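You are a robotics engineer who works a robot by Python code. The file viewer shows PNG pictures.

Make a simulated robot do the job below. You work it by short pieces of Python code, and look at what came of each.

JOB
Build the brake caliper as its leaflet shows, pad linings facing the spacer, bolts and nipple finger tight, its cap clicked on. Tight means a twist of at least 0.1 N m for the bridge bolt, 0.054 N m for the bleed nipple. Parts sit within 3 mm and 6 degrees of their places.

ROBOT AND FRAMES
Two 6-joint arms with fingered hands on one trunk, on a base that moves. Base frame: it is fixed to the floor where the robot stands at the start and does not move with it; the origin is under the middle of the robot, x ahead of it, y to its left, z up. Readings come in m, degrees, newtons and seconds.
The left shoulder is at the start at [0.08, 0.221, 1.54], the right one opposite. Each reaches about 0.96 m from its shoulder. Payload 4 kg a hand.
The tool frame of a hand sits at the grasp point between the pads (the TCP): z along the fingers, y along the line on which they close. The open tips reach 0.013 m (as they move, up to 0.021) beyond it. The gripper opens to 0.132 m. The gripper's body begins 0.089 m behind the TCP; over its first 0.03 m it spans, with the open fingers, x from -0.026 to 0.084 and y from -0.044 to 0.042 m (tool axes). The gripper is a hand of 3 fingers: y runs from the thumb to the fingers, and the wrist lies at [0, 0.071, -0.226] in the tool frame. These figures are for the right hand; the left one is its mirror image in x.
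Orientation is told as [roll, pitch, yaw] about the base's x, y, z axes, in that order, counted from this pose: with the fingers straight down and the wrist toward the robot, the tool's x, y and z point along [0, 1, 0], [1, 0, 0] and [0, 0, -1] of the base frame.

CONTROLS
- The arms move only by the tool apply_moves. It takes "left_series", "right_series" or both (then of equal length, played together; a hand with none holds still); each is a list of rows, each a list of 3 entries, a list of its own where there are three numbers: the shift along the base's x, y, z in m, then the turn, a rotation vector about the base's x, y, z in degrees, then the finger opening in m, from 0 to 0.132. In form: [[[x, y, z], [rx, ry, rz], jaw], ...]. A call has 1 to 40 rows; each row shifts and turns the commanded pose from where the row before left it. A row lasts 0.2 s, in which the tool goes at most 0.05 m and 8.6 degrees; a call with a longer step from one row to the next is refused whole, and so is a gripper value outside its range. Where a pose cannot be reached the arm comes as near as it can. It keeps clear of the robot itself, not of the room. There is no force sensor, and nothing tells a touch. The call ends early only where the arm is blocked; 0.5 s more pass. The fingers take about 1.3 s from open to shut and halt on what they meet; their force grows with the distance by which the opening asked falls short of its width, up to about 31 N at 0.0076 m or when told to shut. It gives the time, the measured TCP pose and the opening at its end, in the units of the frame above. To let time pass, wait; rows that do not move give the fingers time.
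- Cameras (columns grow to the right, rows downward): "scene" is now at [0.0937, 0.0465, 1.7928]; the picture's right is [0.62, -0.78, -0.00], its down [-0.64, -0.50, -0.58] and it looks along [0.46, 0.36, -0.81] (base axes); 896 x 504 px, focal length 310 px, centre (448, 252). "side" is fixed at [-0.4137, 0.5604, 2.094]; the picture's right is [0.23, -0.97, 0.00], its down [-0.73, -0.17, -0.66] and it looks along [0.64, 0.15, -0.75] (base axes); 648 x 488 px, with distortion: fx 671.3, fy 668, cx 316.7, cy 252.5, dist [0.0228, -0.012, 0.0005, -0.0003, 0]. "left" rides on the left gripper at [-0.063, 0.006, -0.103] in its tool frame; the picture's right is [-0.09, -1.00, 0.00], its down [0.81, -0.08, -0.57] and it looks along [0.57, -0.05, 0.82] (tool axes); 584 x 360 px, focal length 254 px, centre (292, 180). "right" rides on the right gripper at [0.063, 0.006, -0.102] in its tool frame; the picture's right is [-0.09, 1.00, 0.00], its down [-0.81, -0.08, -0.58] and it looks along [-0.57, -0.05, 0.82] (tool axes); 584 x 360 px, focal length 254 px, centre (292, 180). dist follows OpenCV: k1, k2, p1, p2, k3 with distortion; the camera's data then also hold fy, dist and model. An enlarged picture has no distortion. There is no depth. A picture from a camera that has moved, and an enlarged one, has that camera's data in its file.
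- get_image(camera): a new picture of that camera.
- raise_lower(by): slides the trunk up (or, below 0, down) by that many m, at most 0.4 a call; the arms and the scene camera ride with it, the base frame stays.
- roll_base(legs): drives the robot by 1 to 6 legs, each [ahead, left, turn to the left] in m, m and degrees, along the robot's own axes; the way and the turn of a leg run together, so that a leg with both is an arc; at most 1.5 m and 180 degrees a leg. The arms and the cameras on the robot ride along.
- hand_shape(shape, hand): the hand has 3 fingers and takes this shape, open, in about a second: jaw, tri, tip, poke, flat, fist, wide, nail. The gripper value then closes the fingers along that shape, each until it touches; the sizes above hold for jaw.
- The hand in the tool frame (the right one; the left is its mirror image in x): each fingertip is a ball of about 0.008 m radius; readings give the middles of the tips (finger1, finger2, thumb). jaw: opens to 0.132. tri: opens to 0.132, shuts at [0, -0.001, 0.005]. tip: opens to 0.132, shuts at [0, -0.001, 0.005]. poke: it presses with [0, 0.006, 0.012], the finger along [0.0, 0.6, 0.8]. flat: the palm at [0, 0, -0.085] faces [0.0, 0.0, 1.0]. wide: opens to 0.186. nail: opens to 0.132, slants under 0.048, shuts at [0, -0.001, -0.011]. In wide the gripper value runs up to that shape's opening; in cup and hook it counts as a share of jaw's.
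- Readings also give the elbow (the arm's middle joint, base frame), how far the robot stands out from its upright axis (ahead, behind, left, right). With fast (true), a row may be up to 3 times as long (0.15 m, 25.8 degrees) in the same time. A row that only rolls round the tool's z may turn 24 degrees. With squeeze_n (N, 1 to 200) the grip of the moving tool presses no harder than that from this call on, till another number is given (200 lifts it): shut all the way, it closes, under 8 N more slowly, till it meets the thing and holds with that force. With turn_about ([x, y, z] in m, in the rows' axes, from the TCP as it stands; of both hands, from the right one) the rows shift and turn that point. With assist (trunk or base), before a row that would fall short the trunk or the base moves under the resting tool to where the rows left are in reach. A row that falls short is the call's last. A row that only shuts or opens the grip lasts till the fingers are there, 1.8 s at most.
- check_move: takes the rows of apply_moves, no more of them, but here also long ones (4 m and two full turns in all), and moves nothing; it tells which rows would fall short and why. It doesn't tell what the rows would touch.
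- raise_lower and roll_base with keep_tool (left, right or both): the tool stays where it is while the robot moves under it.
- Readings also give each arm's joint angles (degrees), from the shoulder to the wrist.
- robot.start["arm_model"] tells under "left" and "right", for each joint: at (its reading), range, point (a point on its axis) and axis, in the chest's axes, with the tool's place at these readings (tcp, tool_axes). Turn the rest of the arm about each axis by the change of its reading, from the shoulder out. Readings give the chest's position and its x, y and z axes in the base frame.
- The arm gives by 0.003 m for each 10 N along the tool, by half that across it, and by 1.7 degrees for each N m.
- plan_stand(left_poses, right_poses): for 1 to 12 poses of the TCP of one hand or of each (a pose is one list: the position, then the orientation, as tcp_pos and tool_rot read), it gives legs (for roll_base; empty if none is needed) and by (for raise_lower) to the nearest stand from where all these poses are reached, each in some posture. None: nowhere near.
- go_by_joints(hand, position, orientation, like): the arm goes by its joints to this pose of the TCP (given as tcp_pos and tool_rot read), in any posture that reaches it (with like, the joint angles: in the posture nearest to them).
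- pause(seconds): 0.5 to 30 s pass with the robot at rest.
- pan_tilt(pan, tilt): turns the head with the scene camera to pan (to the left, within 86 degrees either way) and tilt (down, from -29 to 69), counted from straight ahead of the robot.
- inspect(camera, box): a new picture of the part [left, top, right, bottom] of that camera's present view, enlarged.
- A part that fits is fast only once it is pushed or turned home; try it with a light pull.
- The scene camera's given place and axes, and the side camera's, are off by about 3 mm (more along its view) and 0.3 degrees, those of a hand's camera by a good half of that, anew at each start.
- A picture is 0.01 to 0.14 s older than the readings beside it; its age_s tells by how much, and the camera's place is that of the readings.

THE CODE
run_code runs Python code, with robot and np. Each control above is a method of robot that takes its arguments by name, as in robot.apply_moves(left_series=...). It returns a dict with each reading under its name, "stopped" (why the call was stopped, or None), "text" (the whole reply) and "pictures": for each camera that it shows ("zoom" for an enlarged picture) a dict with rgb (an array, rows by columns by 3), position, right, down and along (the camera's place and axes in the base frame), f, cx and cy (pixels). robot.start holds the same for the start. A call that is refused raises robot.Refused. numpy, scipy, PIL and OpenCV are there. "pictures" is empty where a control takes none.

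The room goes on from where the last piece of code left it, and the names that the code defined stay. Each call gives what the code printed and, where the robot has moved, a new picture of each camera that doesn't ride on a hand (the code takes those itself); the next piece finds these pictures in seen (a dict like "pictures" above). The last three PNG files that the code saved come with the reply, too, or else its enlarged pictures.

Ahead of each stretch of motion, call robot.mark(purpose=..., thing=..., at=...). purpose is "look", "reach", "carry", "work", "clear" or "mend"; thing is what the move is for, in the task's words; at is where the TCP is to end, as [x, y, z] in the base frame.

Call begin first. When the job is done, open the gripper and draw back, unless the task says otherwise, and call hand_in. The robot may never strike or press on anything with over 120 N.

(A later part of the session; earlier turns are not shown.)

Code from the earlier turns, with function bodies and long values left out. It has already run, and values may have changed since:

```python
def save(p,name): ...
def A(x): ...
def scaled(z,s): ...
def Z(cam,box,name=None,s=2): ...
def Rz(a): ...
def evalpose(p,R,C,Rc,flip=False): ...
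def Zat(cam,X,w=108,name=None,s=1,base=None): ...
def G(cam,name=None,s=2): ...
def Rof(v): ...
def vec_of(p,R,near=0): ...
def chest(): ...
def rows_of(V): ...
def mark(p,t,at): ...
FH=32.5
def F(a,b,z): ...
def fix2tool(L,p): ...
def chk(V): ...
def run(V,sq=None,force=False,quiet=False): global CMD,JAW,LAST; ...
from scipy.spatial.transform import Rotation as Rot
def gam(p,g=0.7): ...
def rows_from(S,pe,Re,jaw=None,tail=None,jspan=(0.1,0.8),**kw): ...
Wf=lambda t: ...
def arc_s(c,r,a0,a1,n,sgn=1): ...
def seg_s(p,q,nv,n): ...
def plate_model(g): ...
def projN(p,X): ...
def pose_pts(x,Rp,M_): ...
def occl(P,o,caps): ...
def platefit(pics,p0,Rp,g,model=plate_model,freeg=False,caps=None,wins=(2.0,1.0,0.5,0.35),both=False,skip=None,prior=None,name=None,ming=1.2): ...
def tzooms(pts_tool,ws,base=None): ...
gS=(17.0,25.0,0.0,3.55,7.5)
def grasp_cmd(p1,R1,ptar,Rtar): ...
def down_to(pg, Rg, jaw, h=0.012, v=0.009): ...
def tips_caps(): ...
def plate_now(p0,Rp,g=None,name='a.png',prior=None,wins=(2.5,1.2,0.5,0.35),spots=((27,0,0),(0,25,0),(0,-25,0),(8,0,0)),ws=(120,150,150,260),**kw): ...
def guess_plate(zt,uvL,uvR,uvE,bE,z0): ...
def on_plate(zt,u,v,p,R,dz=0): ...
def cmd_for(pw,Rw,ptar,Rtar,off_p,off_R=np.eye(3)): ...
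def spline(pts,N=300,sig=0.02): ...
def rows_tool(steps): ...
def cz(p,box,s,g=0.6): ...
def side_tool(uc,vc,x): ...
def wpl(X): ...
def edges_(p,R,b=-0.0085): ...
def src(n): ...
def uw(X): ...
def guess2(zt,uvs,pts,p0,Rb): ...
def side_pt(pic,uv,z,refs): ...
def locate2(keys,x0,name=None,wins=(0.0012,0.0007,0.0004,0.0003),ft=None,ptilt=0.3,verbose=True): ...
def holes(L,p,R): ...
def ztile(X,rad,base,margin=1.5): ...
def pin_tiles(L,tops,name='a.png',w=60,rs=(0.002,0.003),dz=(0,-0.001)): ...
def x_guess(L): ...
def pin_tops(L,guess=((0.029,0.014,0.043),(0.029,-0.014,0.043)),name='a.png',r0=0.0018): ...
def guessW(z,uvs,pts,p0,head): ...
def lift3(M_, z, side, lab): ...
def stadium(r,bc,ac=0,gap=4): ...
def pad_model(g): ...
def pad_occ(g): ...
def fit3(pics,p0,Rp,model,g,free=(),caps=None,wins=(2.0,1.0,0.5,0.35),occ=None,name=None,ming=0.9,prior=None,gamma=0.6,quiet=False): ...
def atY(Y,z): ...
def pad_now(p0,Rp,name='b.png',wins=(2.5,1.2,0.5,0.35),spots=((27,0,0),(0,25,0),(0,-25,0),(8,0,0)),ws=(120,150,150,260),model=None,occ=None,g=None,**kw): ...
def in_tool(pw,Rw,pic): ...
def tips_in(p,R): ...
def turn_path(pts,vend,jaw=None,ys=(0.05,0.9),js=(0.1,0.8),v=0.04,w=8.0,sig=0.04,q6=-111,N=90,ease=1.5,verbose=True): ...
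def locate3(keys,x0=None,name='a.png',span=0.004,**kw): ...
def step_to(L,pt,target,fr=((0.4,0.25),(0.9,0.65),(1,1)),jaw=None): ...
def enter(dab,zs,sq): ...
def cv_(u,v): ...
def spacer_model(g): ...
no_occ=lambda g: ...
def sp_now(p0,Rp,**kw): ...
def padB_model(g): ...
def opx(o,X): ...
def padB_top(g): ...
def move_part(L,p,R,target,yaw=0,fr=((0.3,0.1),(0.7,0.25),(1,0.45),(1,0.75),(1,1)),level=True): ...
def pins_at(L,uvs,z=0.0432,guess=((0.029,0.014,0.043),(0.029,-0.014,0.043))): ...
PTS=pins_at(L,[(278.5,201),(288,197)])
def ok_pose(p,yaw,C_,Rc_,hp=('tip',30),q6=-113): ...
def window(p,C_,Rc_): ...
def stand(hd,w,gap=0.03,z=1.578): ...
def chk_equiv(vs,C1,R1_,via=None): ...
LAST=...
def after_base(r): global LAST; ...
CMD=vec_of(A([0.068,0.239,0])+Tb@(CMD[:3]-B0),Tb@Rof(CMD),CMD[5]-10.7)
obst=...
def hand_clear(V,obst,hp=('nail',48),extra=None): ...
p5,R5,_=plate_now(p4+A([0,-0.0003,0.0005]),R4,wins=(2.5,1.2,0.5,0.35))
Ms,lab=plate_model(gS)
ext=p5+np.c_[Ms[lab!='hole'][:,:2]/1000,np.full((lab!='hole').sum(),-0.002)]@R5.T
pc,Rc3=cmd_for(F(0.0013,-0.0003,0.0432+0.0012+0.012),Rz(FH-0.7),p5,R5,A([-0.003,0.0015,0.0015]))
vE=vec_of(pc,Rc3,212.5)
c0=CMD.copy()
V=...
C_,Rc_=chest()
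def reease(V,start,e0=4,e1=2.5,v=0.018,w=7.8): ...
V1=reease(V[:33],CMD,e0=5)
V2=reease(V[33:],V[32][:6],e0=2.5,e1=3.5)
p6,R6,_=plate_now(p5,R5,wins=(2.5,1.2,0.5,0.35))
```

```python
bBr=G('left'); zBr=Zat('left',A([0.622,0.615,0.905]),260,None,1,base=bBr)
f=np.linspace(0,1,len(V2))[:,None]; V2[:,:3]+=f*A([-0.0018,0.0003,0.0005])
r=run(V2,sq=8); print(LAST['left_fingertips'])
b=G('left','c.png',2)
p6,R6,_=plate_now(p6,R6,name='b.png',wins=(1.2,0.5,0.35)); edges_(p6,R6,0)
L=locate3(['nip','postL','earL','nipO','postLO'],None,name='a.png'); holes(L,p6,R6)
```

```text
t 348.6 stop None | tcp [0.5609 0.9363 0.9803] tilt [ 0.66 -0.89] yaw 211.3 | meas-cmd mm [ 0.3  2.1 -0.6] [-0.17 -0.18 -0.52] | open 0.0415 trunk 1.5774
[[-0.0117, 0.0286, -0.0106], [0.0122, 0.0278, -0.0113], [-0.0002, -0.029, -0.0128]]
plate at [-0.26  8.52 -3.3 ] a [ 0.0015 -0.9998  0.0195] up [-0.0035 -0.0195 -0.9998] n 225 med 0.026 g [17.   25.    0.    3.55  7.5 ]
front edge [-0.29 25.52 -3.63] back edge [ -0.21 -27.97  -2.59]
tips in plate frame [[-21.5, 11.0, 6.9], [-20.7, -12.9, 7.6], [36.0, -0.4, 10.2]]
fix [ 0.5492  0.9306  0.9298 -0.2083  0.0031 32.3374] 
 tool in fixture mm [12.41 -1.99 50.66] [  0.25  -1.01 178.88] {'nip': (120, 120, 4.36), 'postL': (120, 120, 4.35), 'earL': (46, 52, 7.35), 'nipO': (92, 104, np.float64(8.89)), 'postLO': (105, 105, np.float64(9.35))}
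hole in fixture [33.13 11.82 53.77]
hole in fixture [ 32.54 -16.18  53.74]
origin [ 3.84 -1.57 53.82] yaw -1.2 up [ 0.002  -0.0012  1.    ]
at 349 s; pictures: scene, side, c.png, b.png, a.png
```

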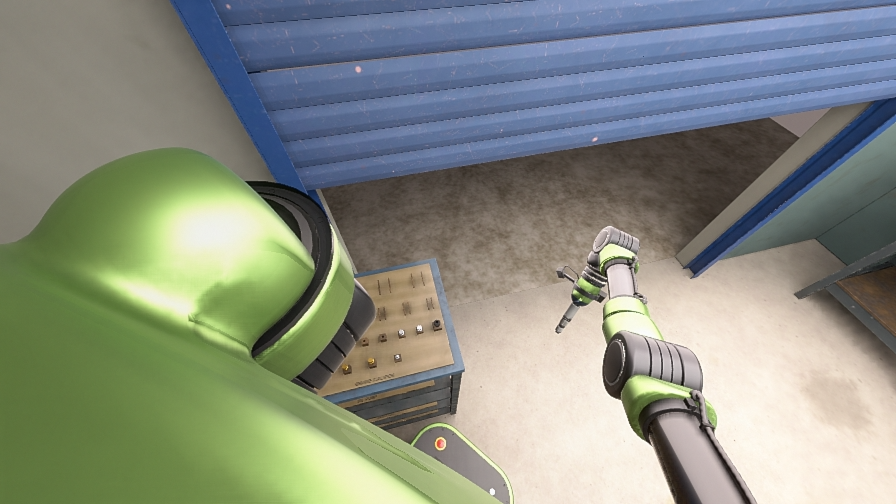

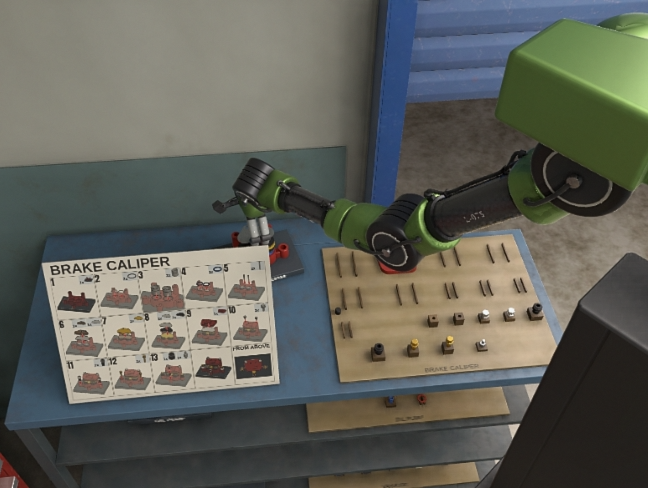

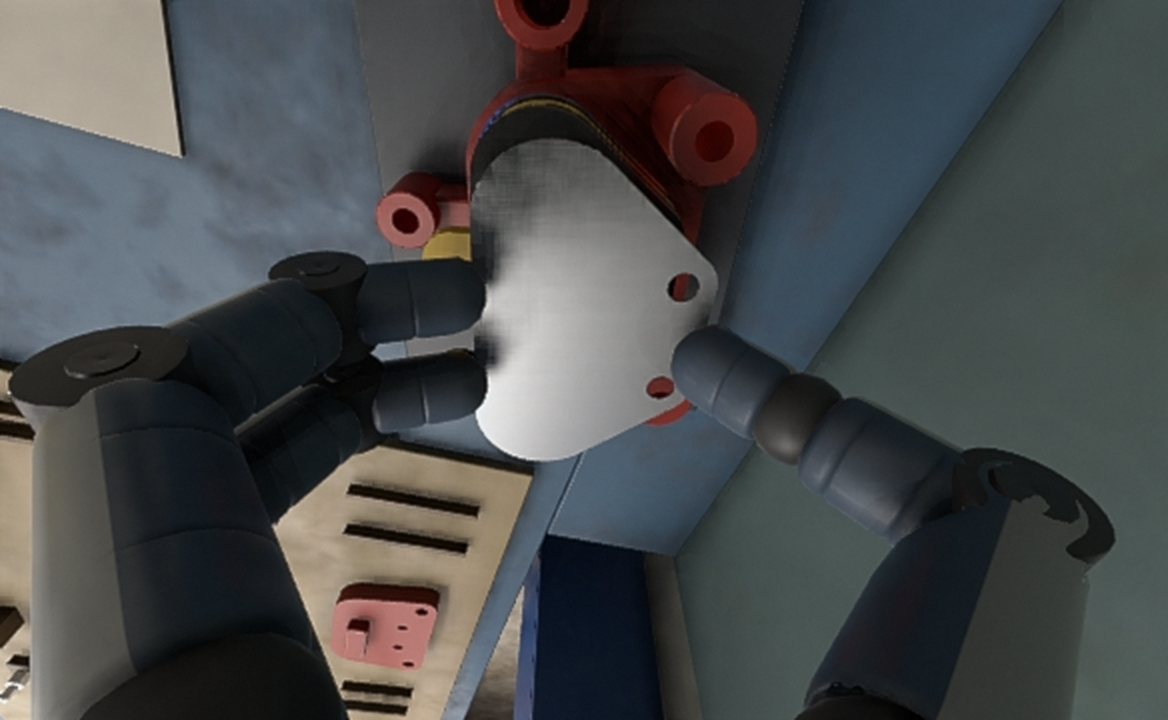

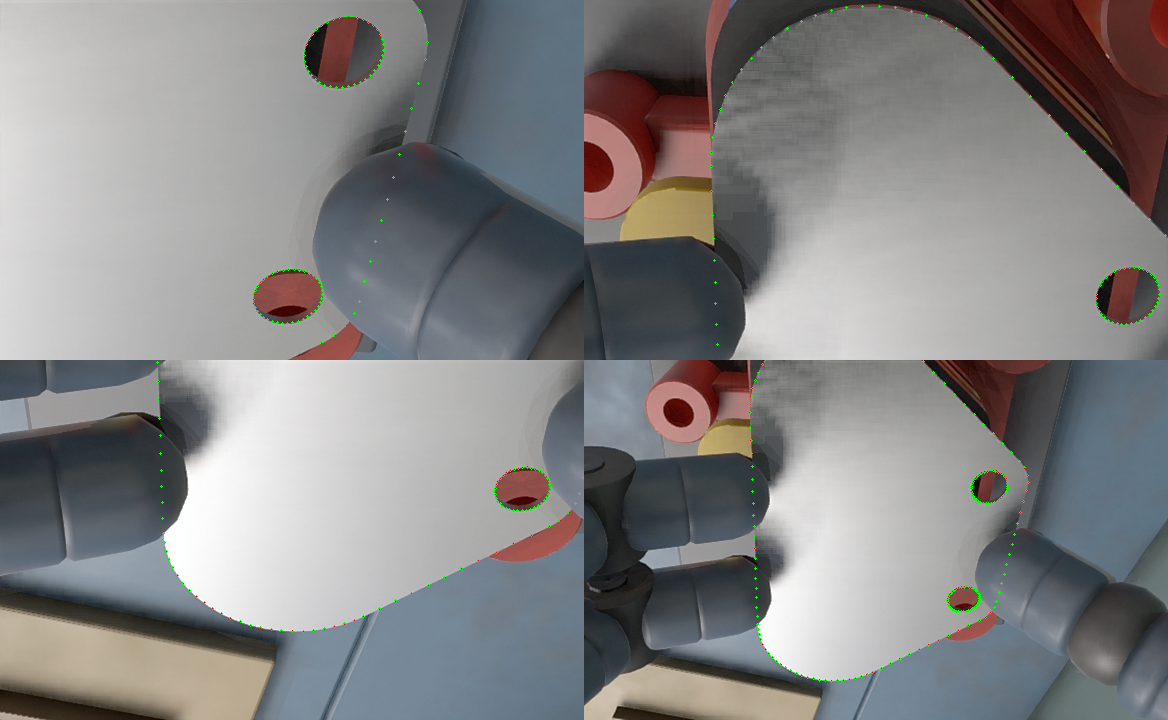

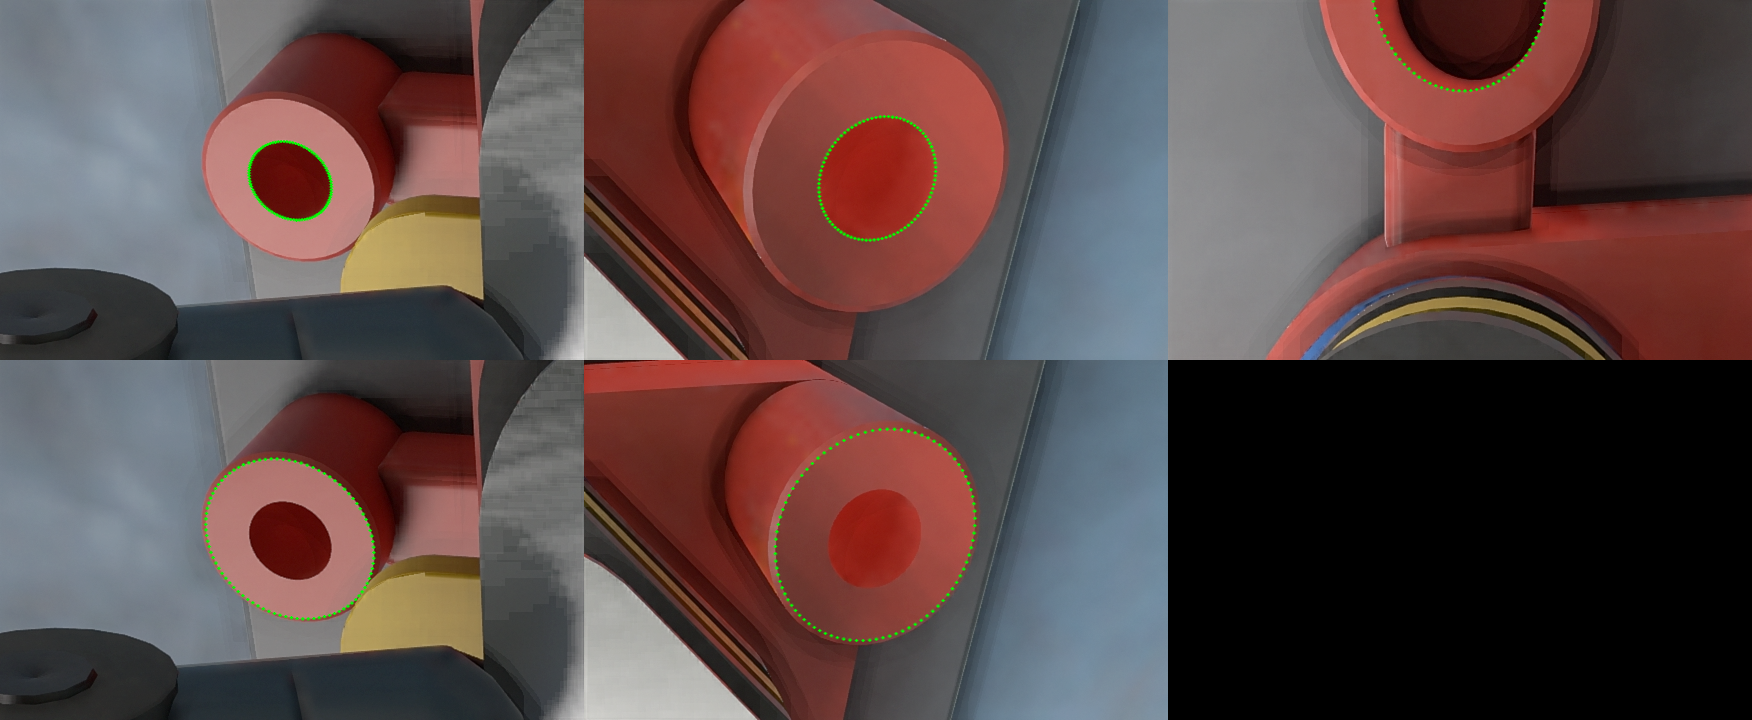

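```python
V=move_part(L,p6,R6,A([0.03033,-0.0003,0.0465])-Rz(-0.8)@A([0.029,0,0]),yaw=-0.8,fr=((0.35,0.2),(0.8,0.55),(1,0.9),(1,1)),level=False)
r=run(V,sq=8)
p6,R6,_=plate_now(p6,R6,name='b.png',wins=(1.2,0.5,0.35)); edges_(p6,R6,0)
L=locate3(['nip','postL','nipO','postLO'],x_guess(L),name='a.png'); holes(L,p6,R6)
zs=pin_tiles(L,PTS,name='c.png',w=40)
```

```text
shift [-3.05  0.12 -7.32] turn [0.  0.  0.4]
t 349.6 stop None | tcp [0.5572 0.9367 0.975 ] tilt [ 0.73 -0.61] yaw 211.8 | meas-cmd mm [-0.4  2.4  1.4] [-0.1   0.1  -0.42] | open 0.0415 trunk 1.5774
plate at [-0.26  8.53 -3.3 ] a [ 0.0011 -0.9998  0.019 ] up [-0.0034 -0.019  -0.9998] n 221 med 0.028 g [17.   25.    0.    3.55  7.5 ]
front edge [-0.28 25.52 -3.62] back edge [ -0.23 -27.97  -2.61]
tips in plate frame [[-21.5, 11.0, 6.9], [-20.7, -12.9, 7.6], [36.0, -0.5, 10.2]]
fix [ 0.5489  0.9319  0.9303  0.0003  0.1084 32.3702] 
 tool in fixture mm [ 9.02 -0.1  44.16] [  0.11  -0.89 179.28] {'nip': (120, 120, 4.36), 'postL': (120, 120, 4.35), 'nipO': (93, 103, np.float64(8.89)), 'postLO': (101, 101, np.float64(9.33))}
hole in fixture [29.63 13.87 47.21]
hole in fixture [ 29.25 -14.13  47.25]
origin [ 0.44  0.26 47.33] yaw -0.77 up [0.0035 0.0012 1.    ]
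at 350 s; pictures: scene, side, b.png, a.png, c.png
```

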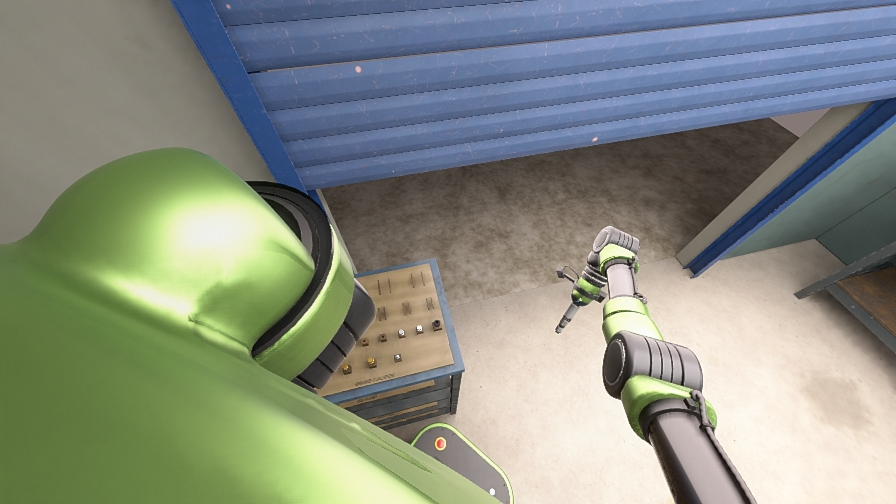

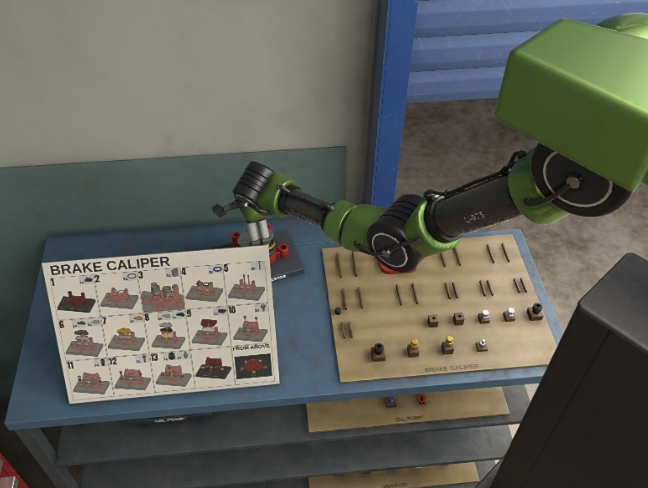

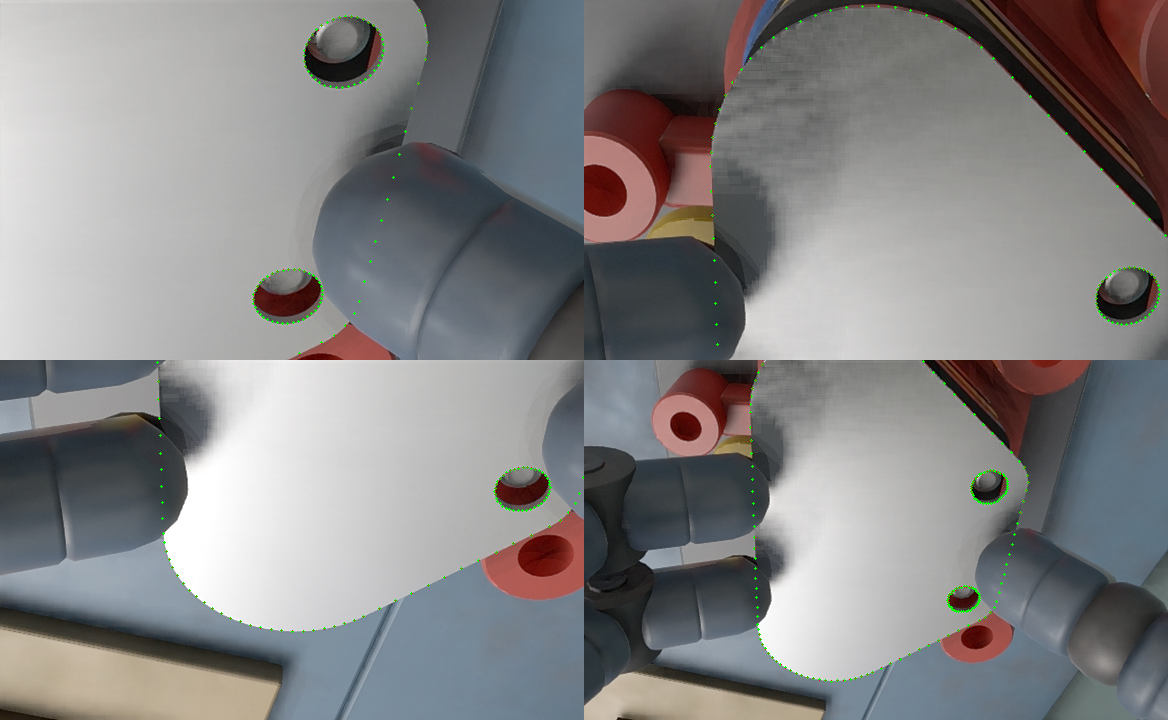

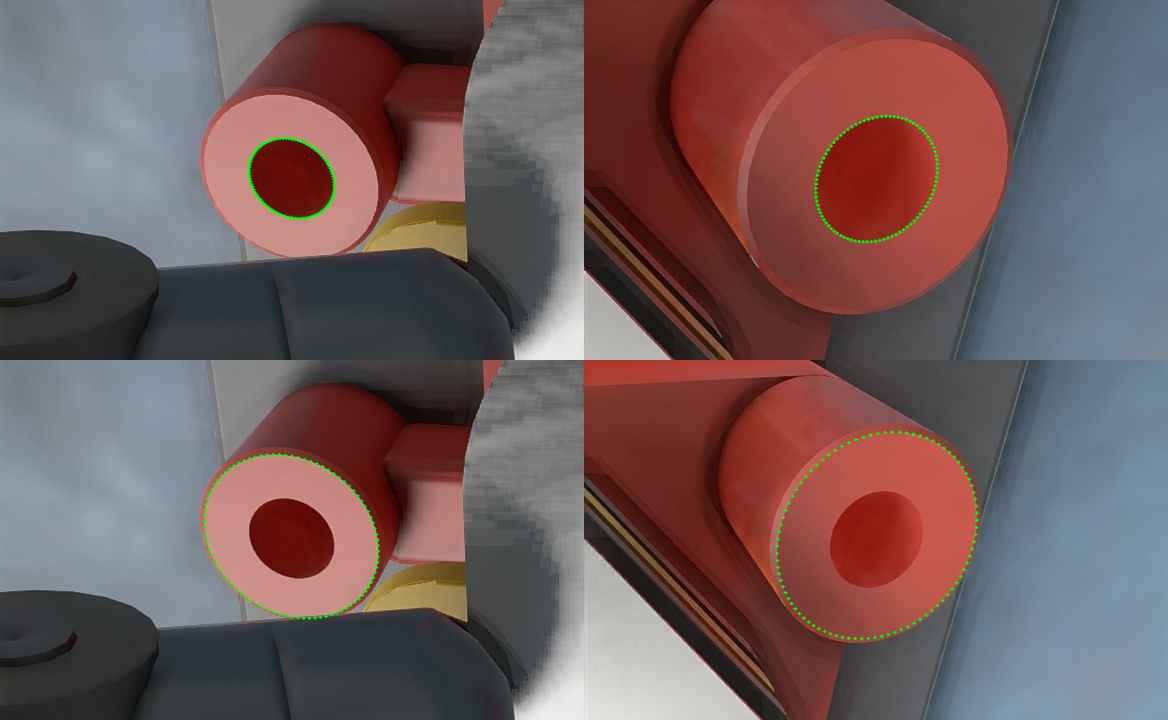

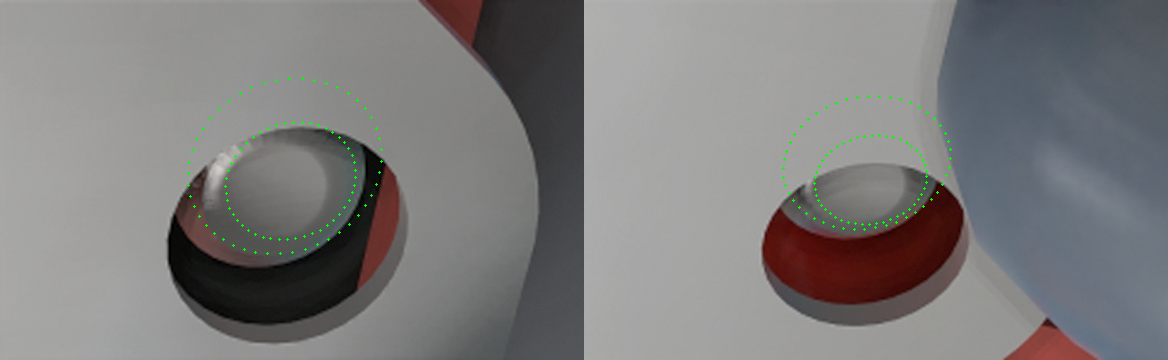

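```python
r=enter((0.4,-0.4),[0.6,1.5,2.5,3.4,4.3,5.3,6.5,8.0],8)
p6,R6,_=plate_now(p6,R6,name='b.png',wins=(1.2,0.5,0.35)); edges_(p6,R6,0)
L=locate3(['nip','postL','postLO'],x_guess(L),name=None); holes(L,p6,R6)
```

```text
t 351.6 stop None | tcp [0.5575 0.937  0.9656] tilt [ 0.73 -0.61] yaw 211.7 | meas-cmd mm [-0.6  2.8 -0. ] [-0.11  0.1  -0.52] | open 0.0415 trunk 1.5774
plate at [-0.3   8.55 -3.26] a [ 0.0015 -0.9999  0.0161] up [-0.005  -0.0161 -0.9999] n 223 med 0.035 g [17.   25.    0.    3.55  7.5 ]
front edge [-0.32 25.55 -3.53] back edge [ -0.24 -27.94  -2.67]
tips in plate frame [[-21.5, 10.9, 7.1], [-20.7, -13.0, 7.6], [36.1, -0.5, 10.1]]
fix [ 0.5498  0.931   0.9286  0.0135  0.0243 32.4878] 
 tool in fixture mm [ 9.83 -0.57 35.39] [  0.18  -0.85 179.26] {'nip': (120, 120, 4.36), 'postL': (120, 120, 4.35), 'postLO': (89, 103, np.float64(9.33))}
hole in fixture [30.43 13.4  38.45]
hole in fixture [ 30.02 -14.59  38.5 ]
origin [ 1.23 -0.18 38.52] yaw -0.83 up [0.0014 0.0017 1.    ]
at 352 s; pictures: scene, side, b.png
```

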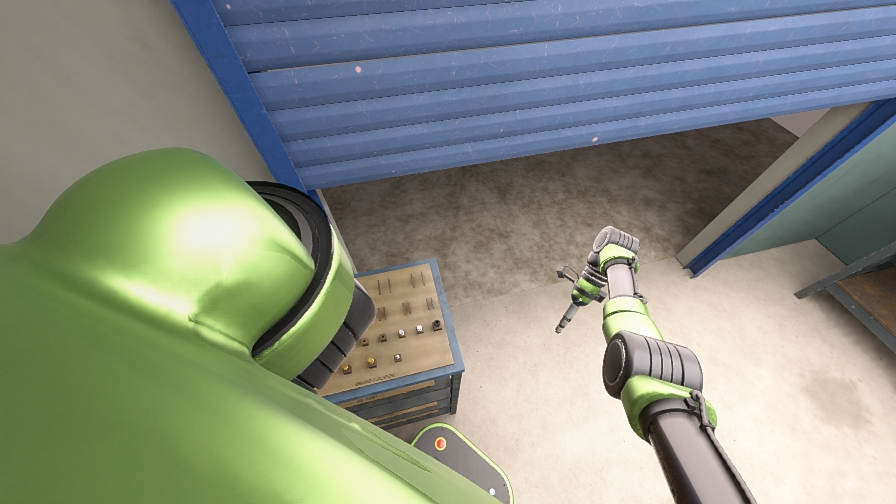

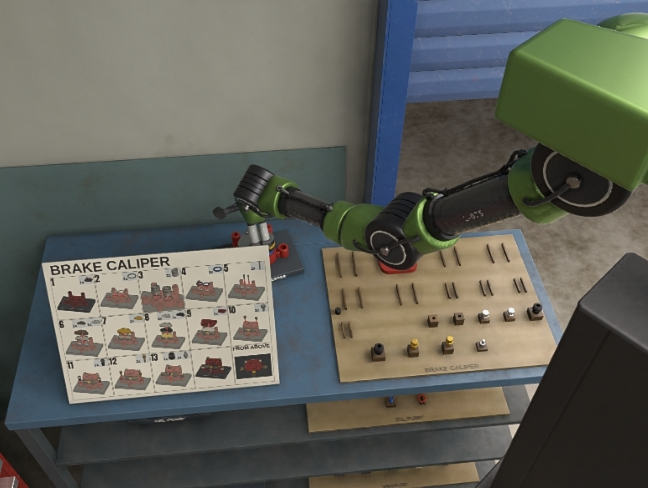

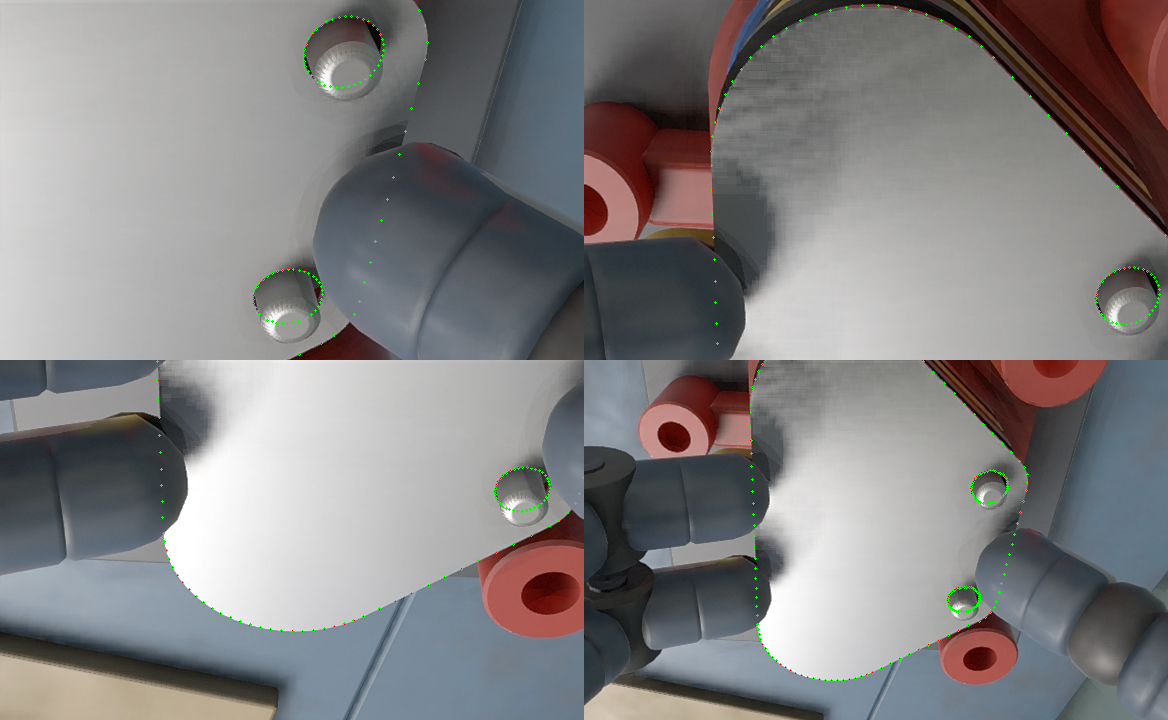

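```python
V=move_part(L,p6,R6,[0.0004,0.0,0.0330],yaw=-0.2,fr=((0.5,0.3),(1,0.65),(1,0.9),(1,1)),level=False)
r=run(V,sq=8)
p6,R6,_=plate_now(p6,R6,name='b.png',wins=(1.2,0.5,0.35)); edges_(p6,R6,0)
L=locate3(['nip','postL','postR','postLO'],x_guess(L),name=None); holes(L,p6,R6)
```

```text
shift [-0.84 -0.22 -5.52] turn [0.   0.   0.63]
t 352.7 stop None | tcp [0.5573 0.9357 0.9609] tilt [ 0.51 -0.62] yaw 212.3 | meas-cmd mm [0.  1.7 0.8] [-0.33  0.07 -0.55] | open 0.0415 trunk 1.5774
plate at [-0.26  8.51 -3.32] a [ 0.0007 -0.9998  0.0194] up [-0.003  -0.0194 -0.9998] n 215 med 0.026 g [17.   25.    0.    3.55  7.5 ]
front edge [-0.27 25.51 -3.65] back edge [ -0.23 -27.98  -2.61]
tips in plate frame [[-21.5, 11.0, 6.9], [-20.7, -12.9, 7.5], [36.0, -0.5, 10.2]]
fix [ 0.5503  0.9325  0.9298 -0.2604  0.2231 32.4178] 
 tool in fixture mm [ 8.01 -0.29 30.13] [  0.26  -1.08 179.88] {'nip': (98, 103, 4.36), 'postL': (120, 120, 4.35), 'postR': (120, 120, 4.35), 'postLO': (82, 103, np.float64(9.4))}
hole in fixture [28.47 13.89 33.29]
hole in fixture [ 28.39 -14.11  33.25]
origin [-0.57 -0.03 33.28] yaw -0.16 up [ 0.0005 -0.0015  1.    ]
at 353 s; pictures: scene, side, b.png
```

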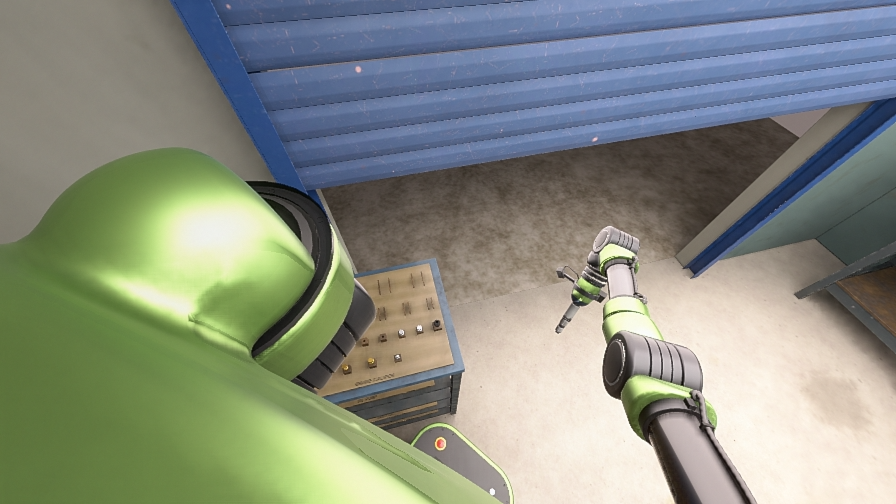

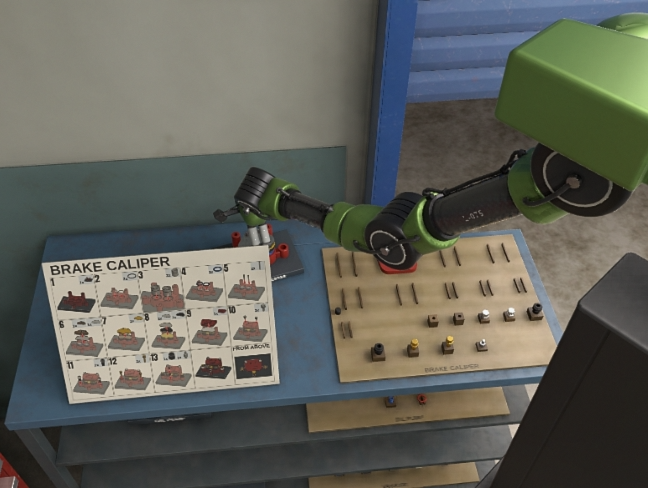

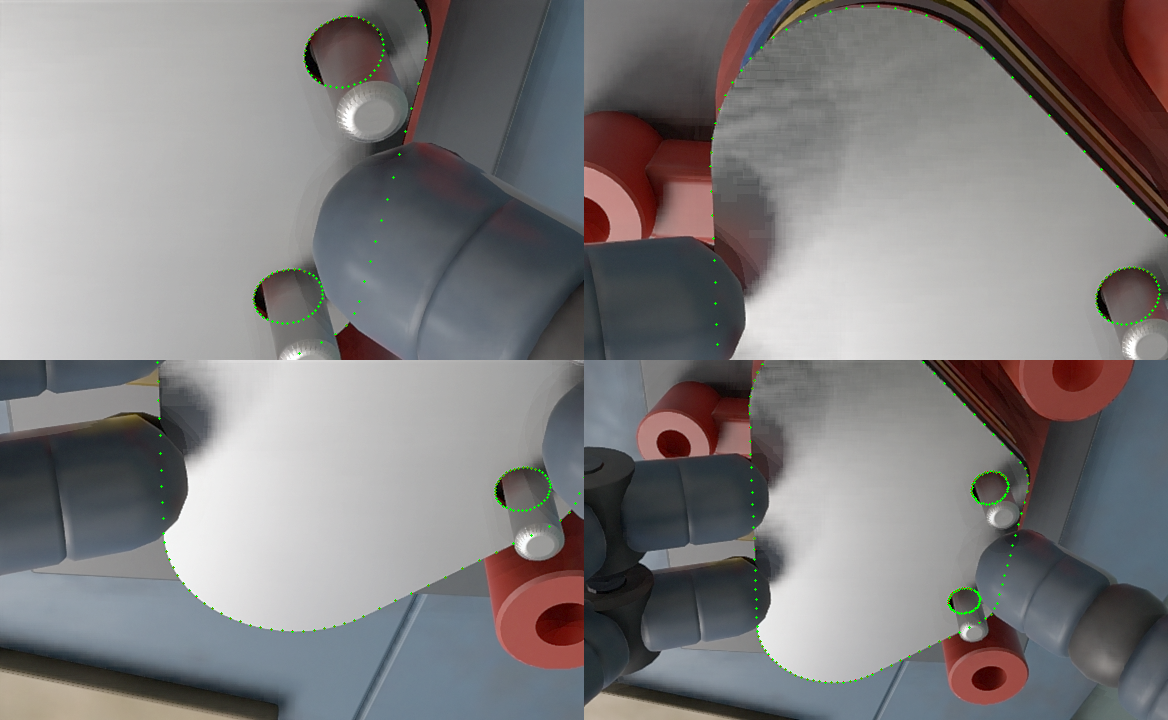

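```python
V=np.array([np.r_[CMD[:3]+[0,0,z/1000],CMD[3:],j] for z,j in ((-0.5,0.036),(-0.5,0.042),(-0.5,0.048),(-0.5,0.048),(4,0.048),(18,0.048),(36,0.048),(46,0.048))])
mark('clear','shim',V[-1])
r=run(V,sq=8)
b=G('left','c.png',2)
L=locate3(['nip','postL','postR','nipO','postLO'],x_guess(L),name=None)
p6,R6,_=plate_now(fix2tool(L,[0,0,0.0324]),L['R'].T,name='b.png',wins=(1.5,0.8,0.5,0.35),ws=(90,100,100,180)); holes(L,p6,R6)
zs=pin_tiles(L,[(0.029,0.014,0.0432),(0.029,-0.014,0.0432)],name='a.png',w=30,rs=(0.0022,0.003),dz=(0,-0.0008))
```

```text
t 355.0 stop None | tcp [0.5568 0.9342 1.0048] tilt [ 0.57 -0.71] yaw 212.3 | meas-cmd mm [-0.5  0.2 -1.3] [-0.28 -0.01 -0.55] | open 0.0475 trunk 1.5774
fix [ 0.5485  0.9305  0.9301 -0.314   0.2734 32.3963] 
 tool in fixture mm [ 7.87 -1.09 75.62] [  0.4   -1.13 179.92] {'nip': (120, 120, 4.36), 'postL': (120, 120, 4.35), 'postR': (120, 120, 4.35), 'nipO': (86, 100, np.float64(8.9)), 'postLO': (95, 95, np.float64(9.4))}
plate at [-0.62  8.63 43.11] a [ 0.0008 -0.9998  0.0217] up [-0.0064 -0.0217 -0.9997] n 254 med 0.022 g [17.   25.    0.    3.55  7.5 ]
hole in fixture [29.13 13.79 32.3 ]
hole in fixture [ 29.07 -14.21  32.28]
origin [ 0.1  -0.15 32.35] yaw -0.12 up [ 0.0019 -0.0006  1.    ]
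at 355 s; pictures: scene, side, c.png, b.png, a.png
```

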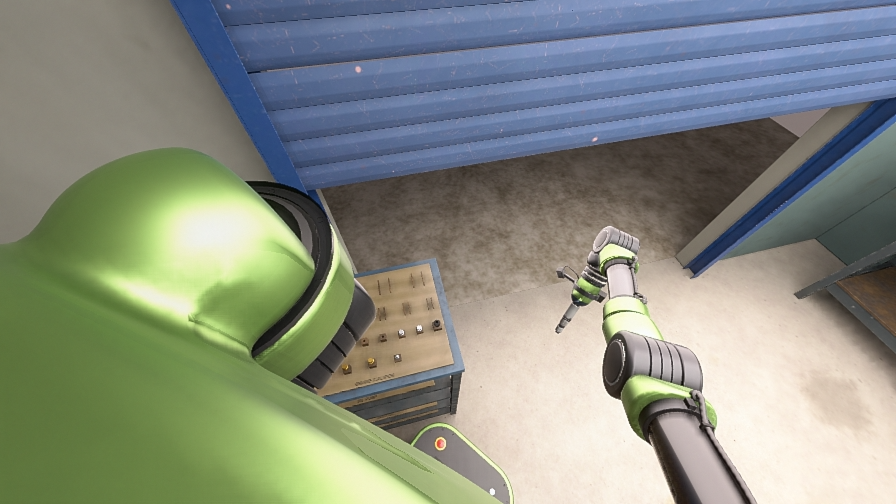

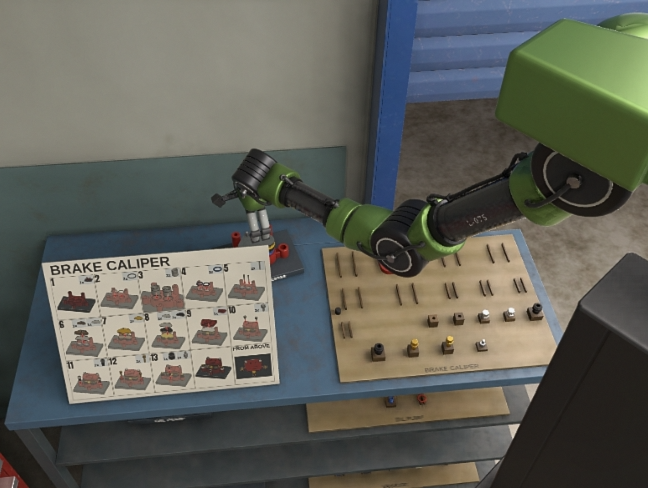

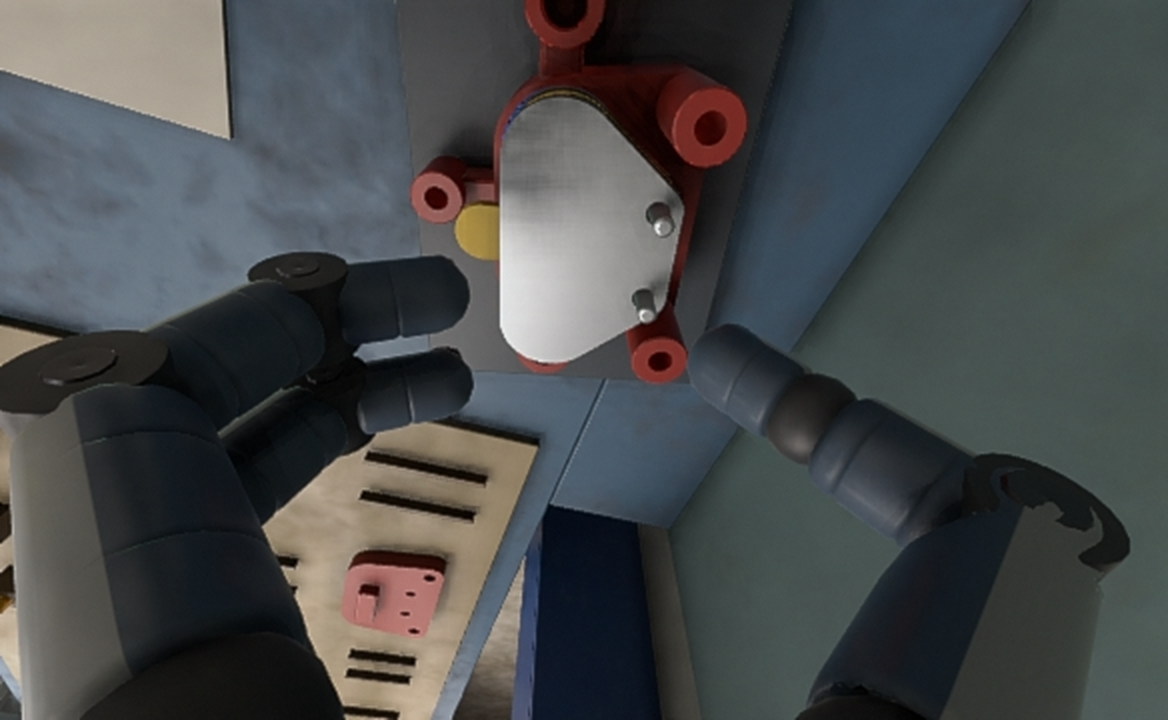

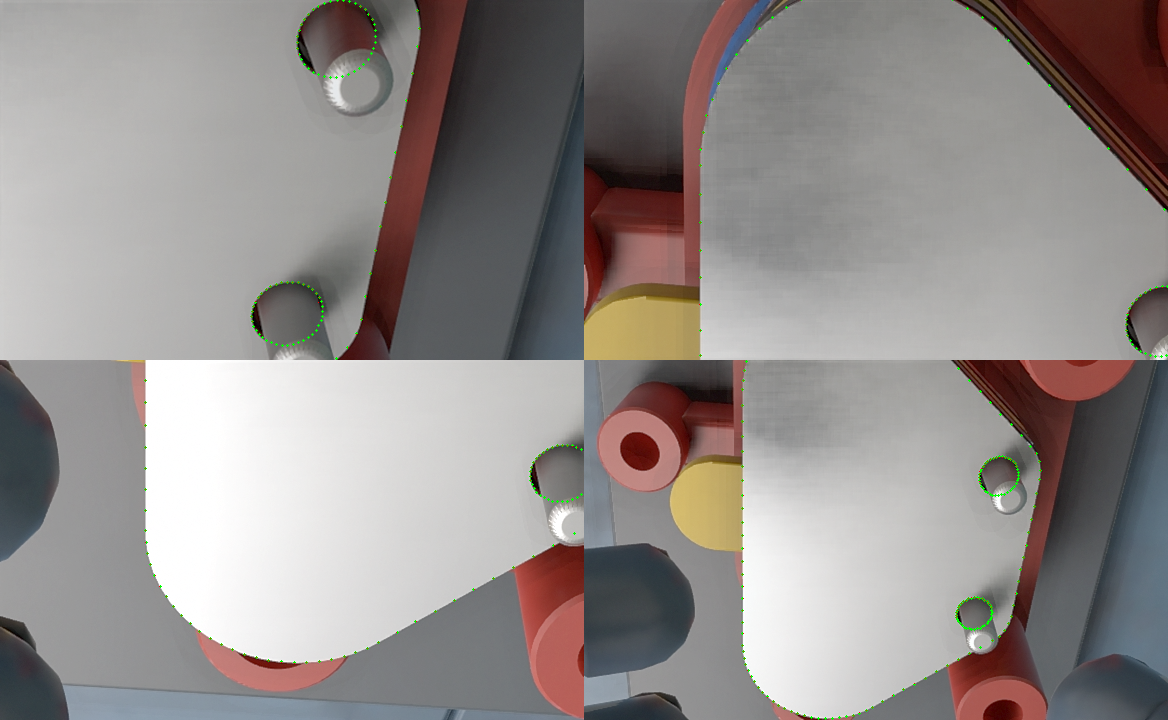

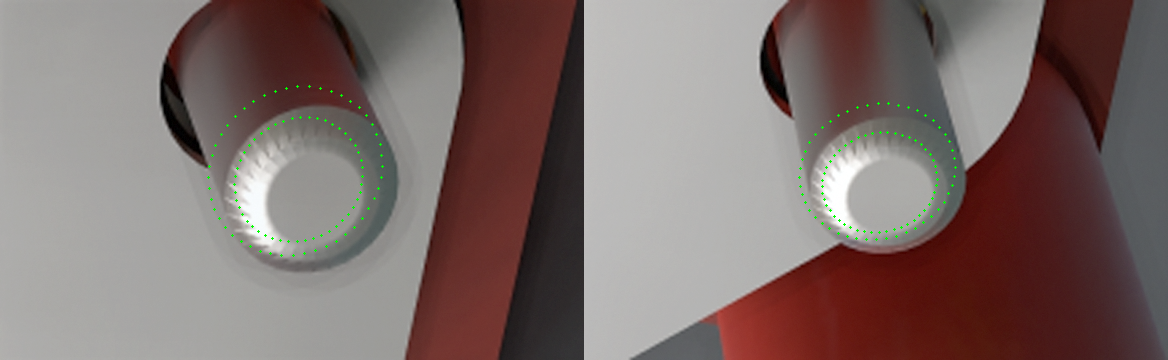

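```python
PTS=A([[0.0295,0.01335,0.0432],[0.02925,-0.01455,0.0432]])
zb1=Zat('left',A([0.622,0.615,0.905]),98,None,1); save(scaled(gam(zb1,0.8),1.6),'a.png')
save(scaled(gam(zBr,0.9),1.8),'b.png')
z9=Z('side',[175,305,285,388],'c.png',1.8)
```

```text
at 355 s; pictures: a.png, b.png, c.png
```

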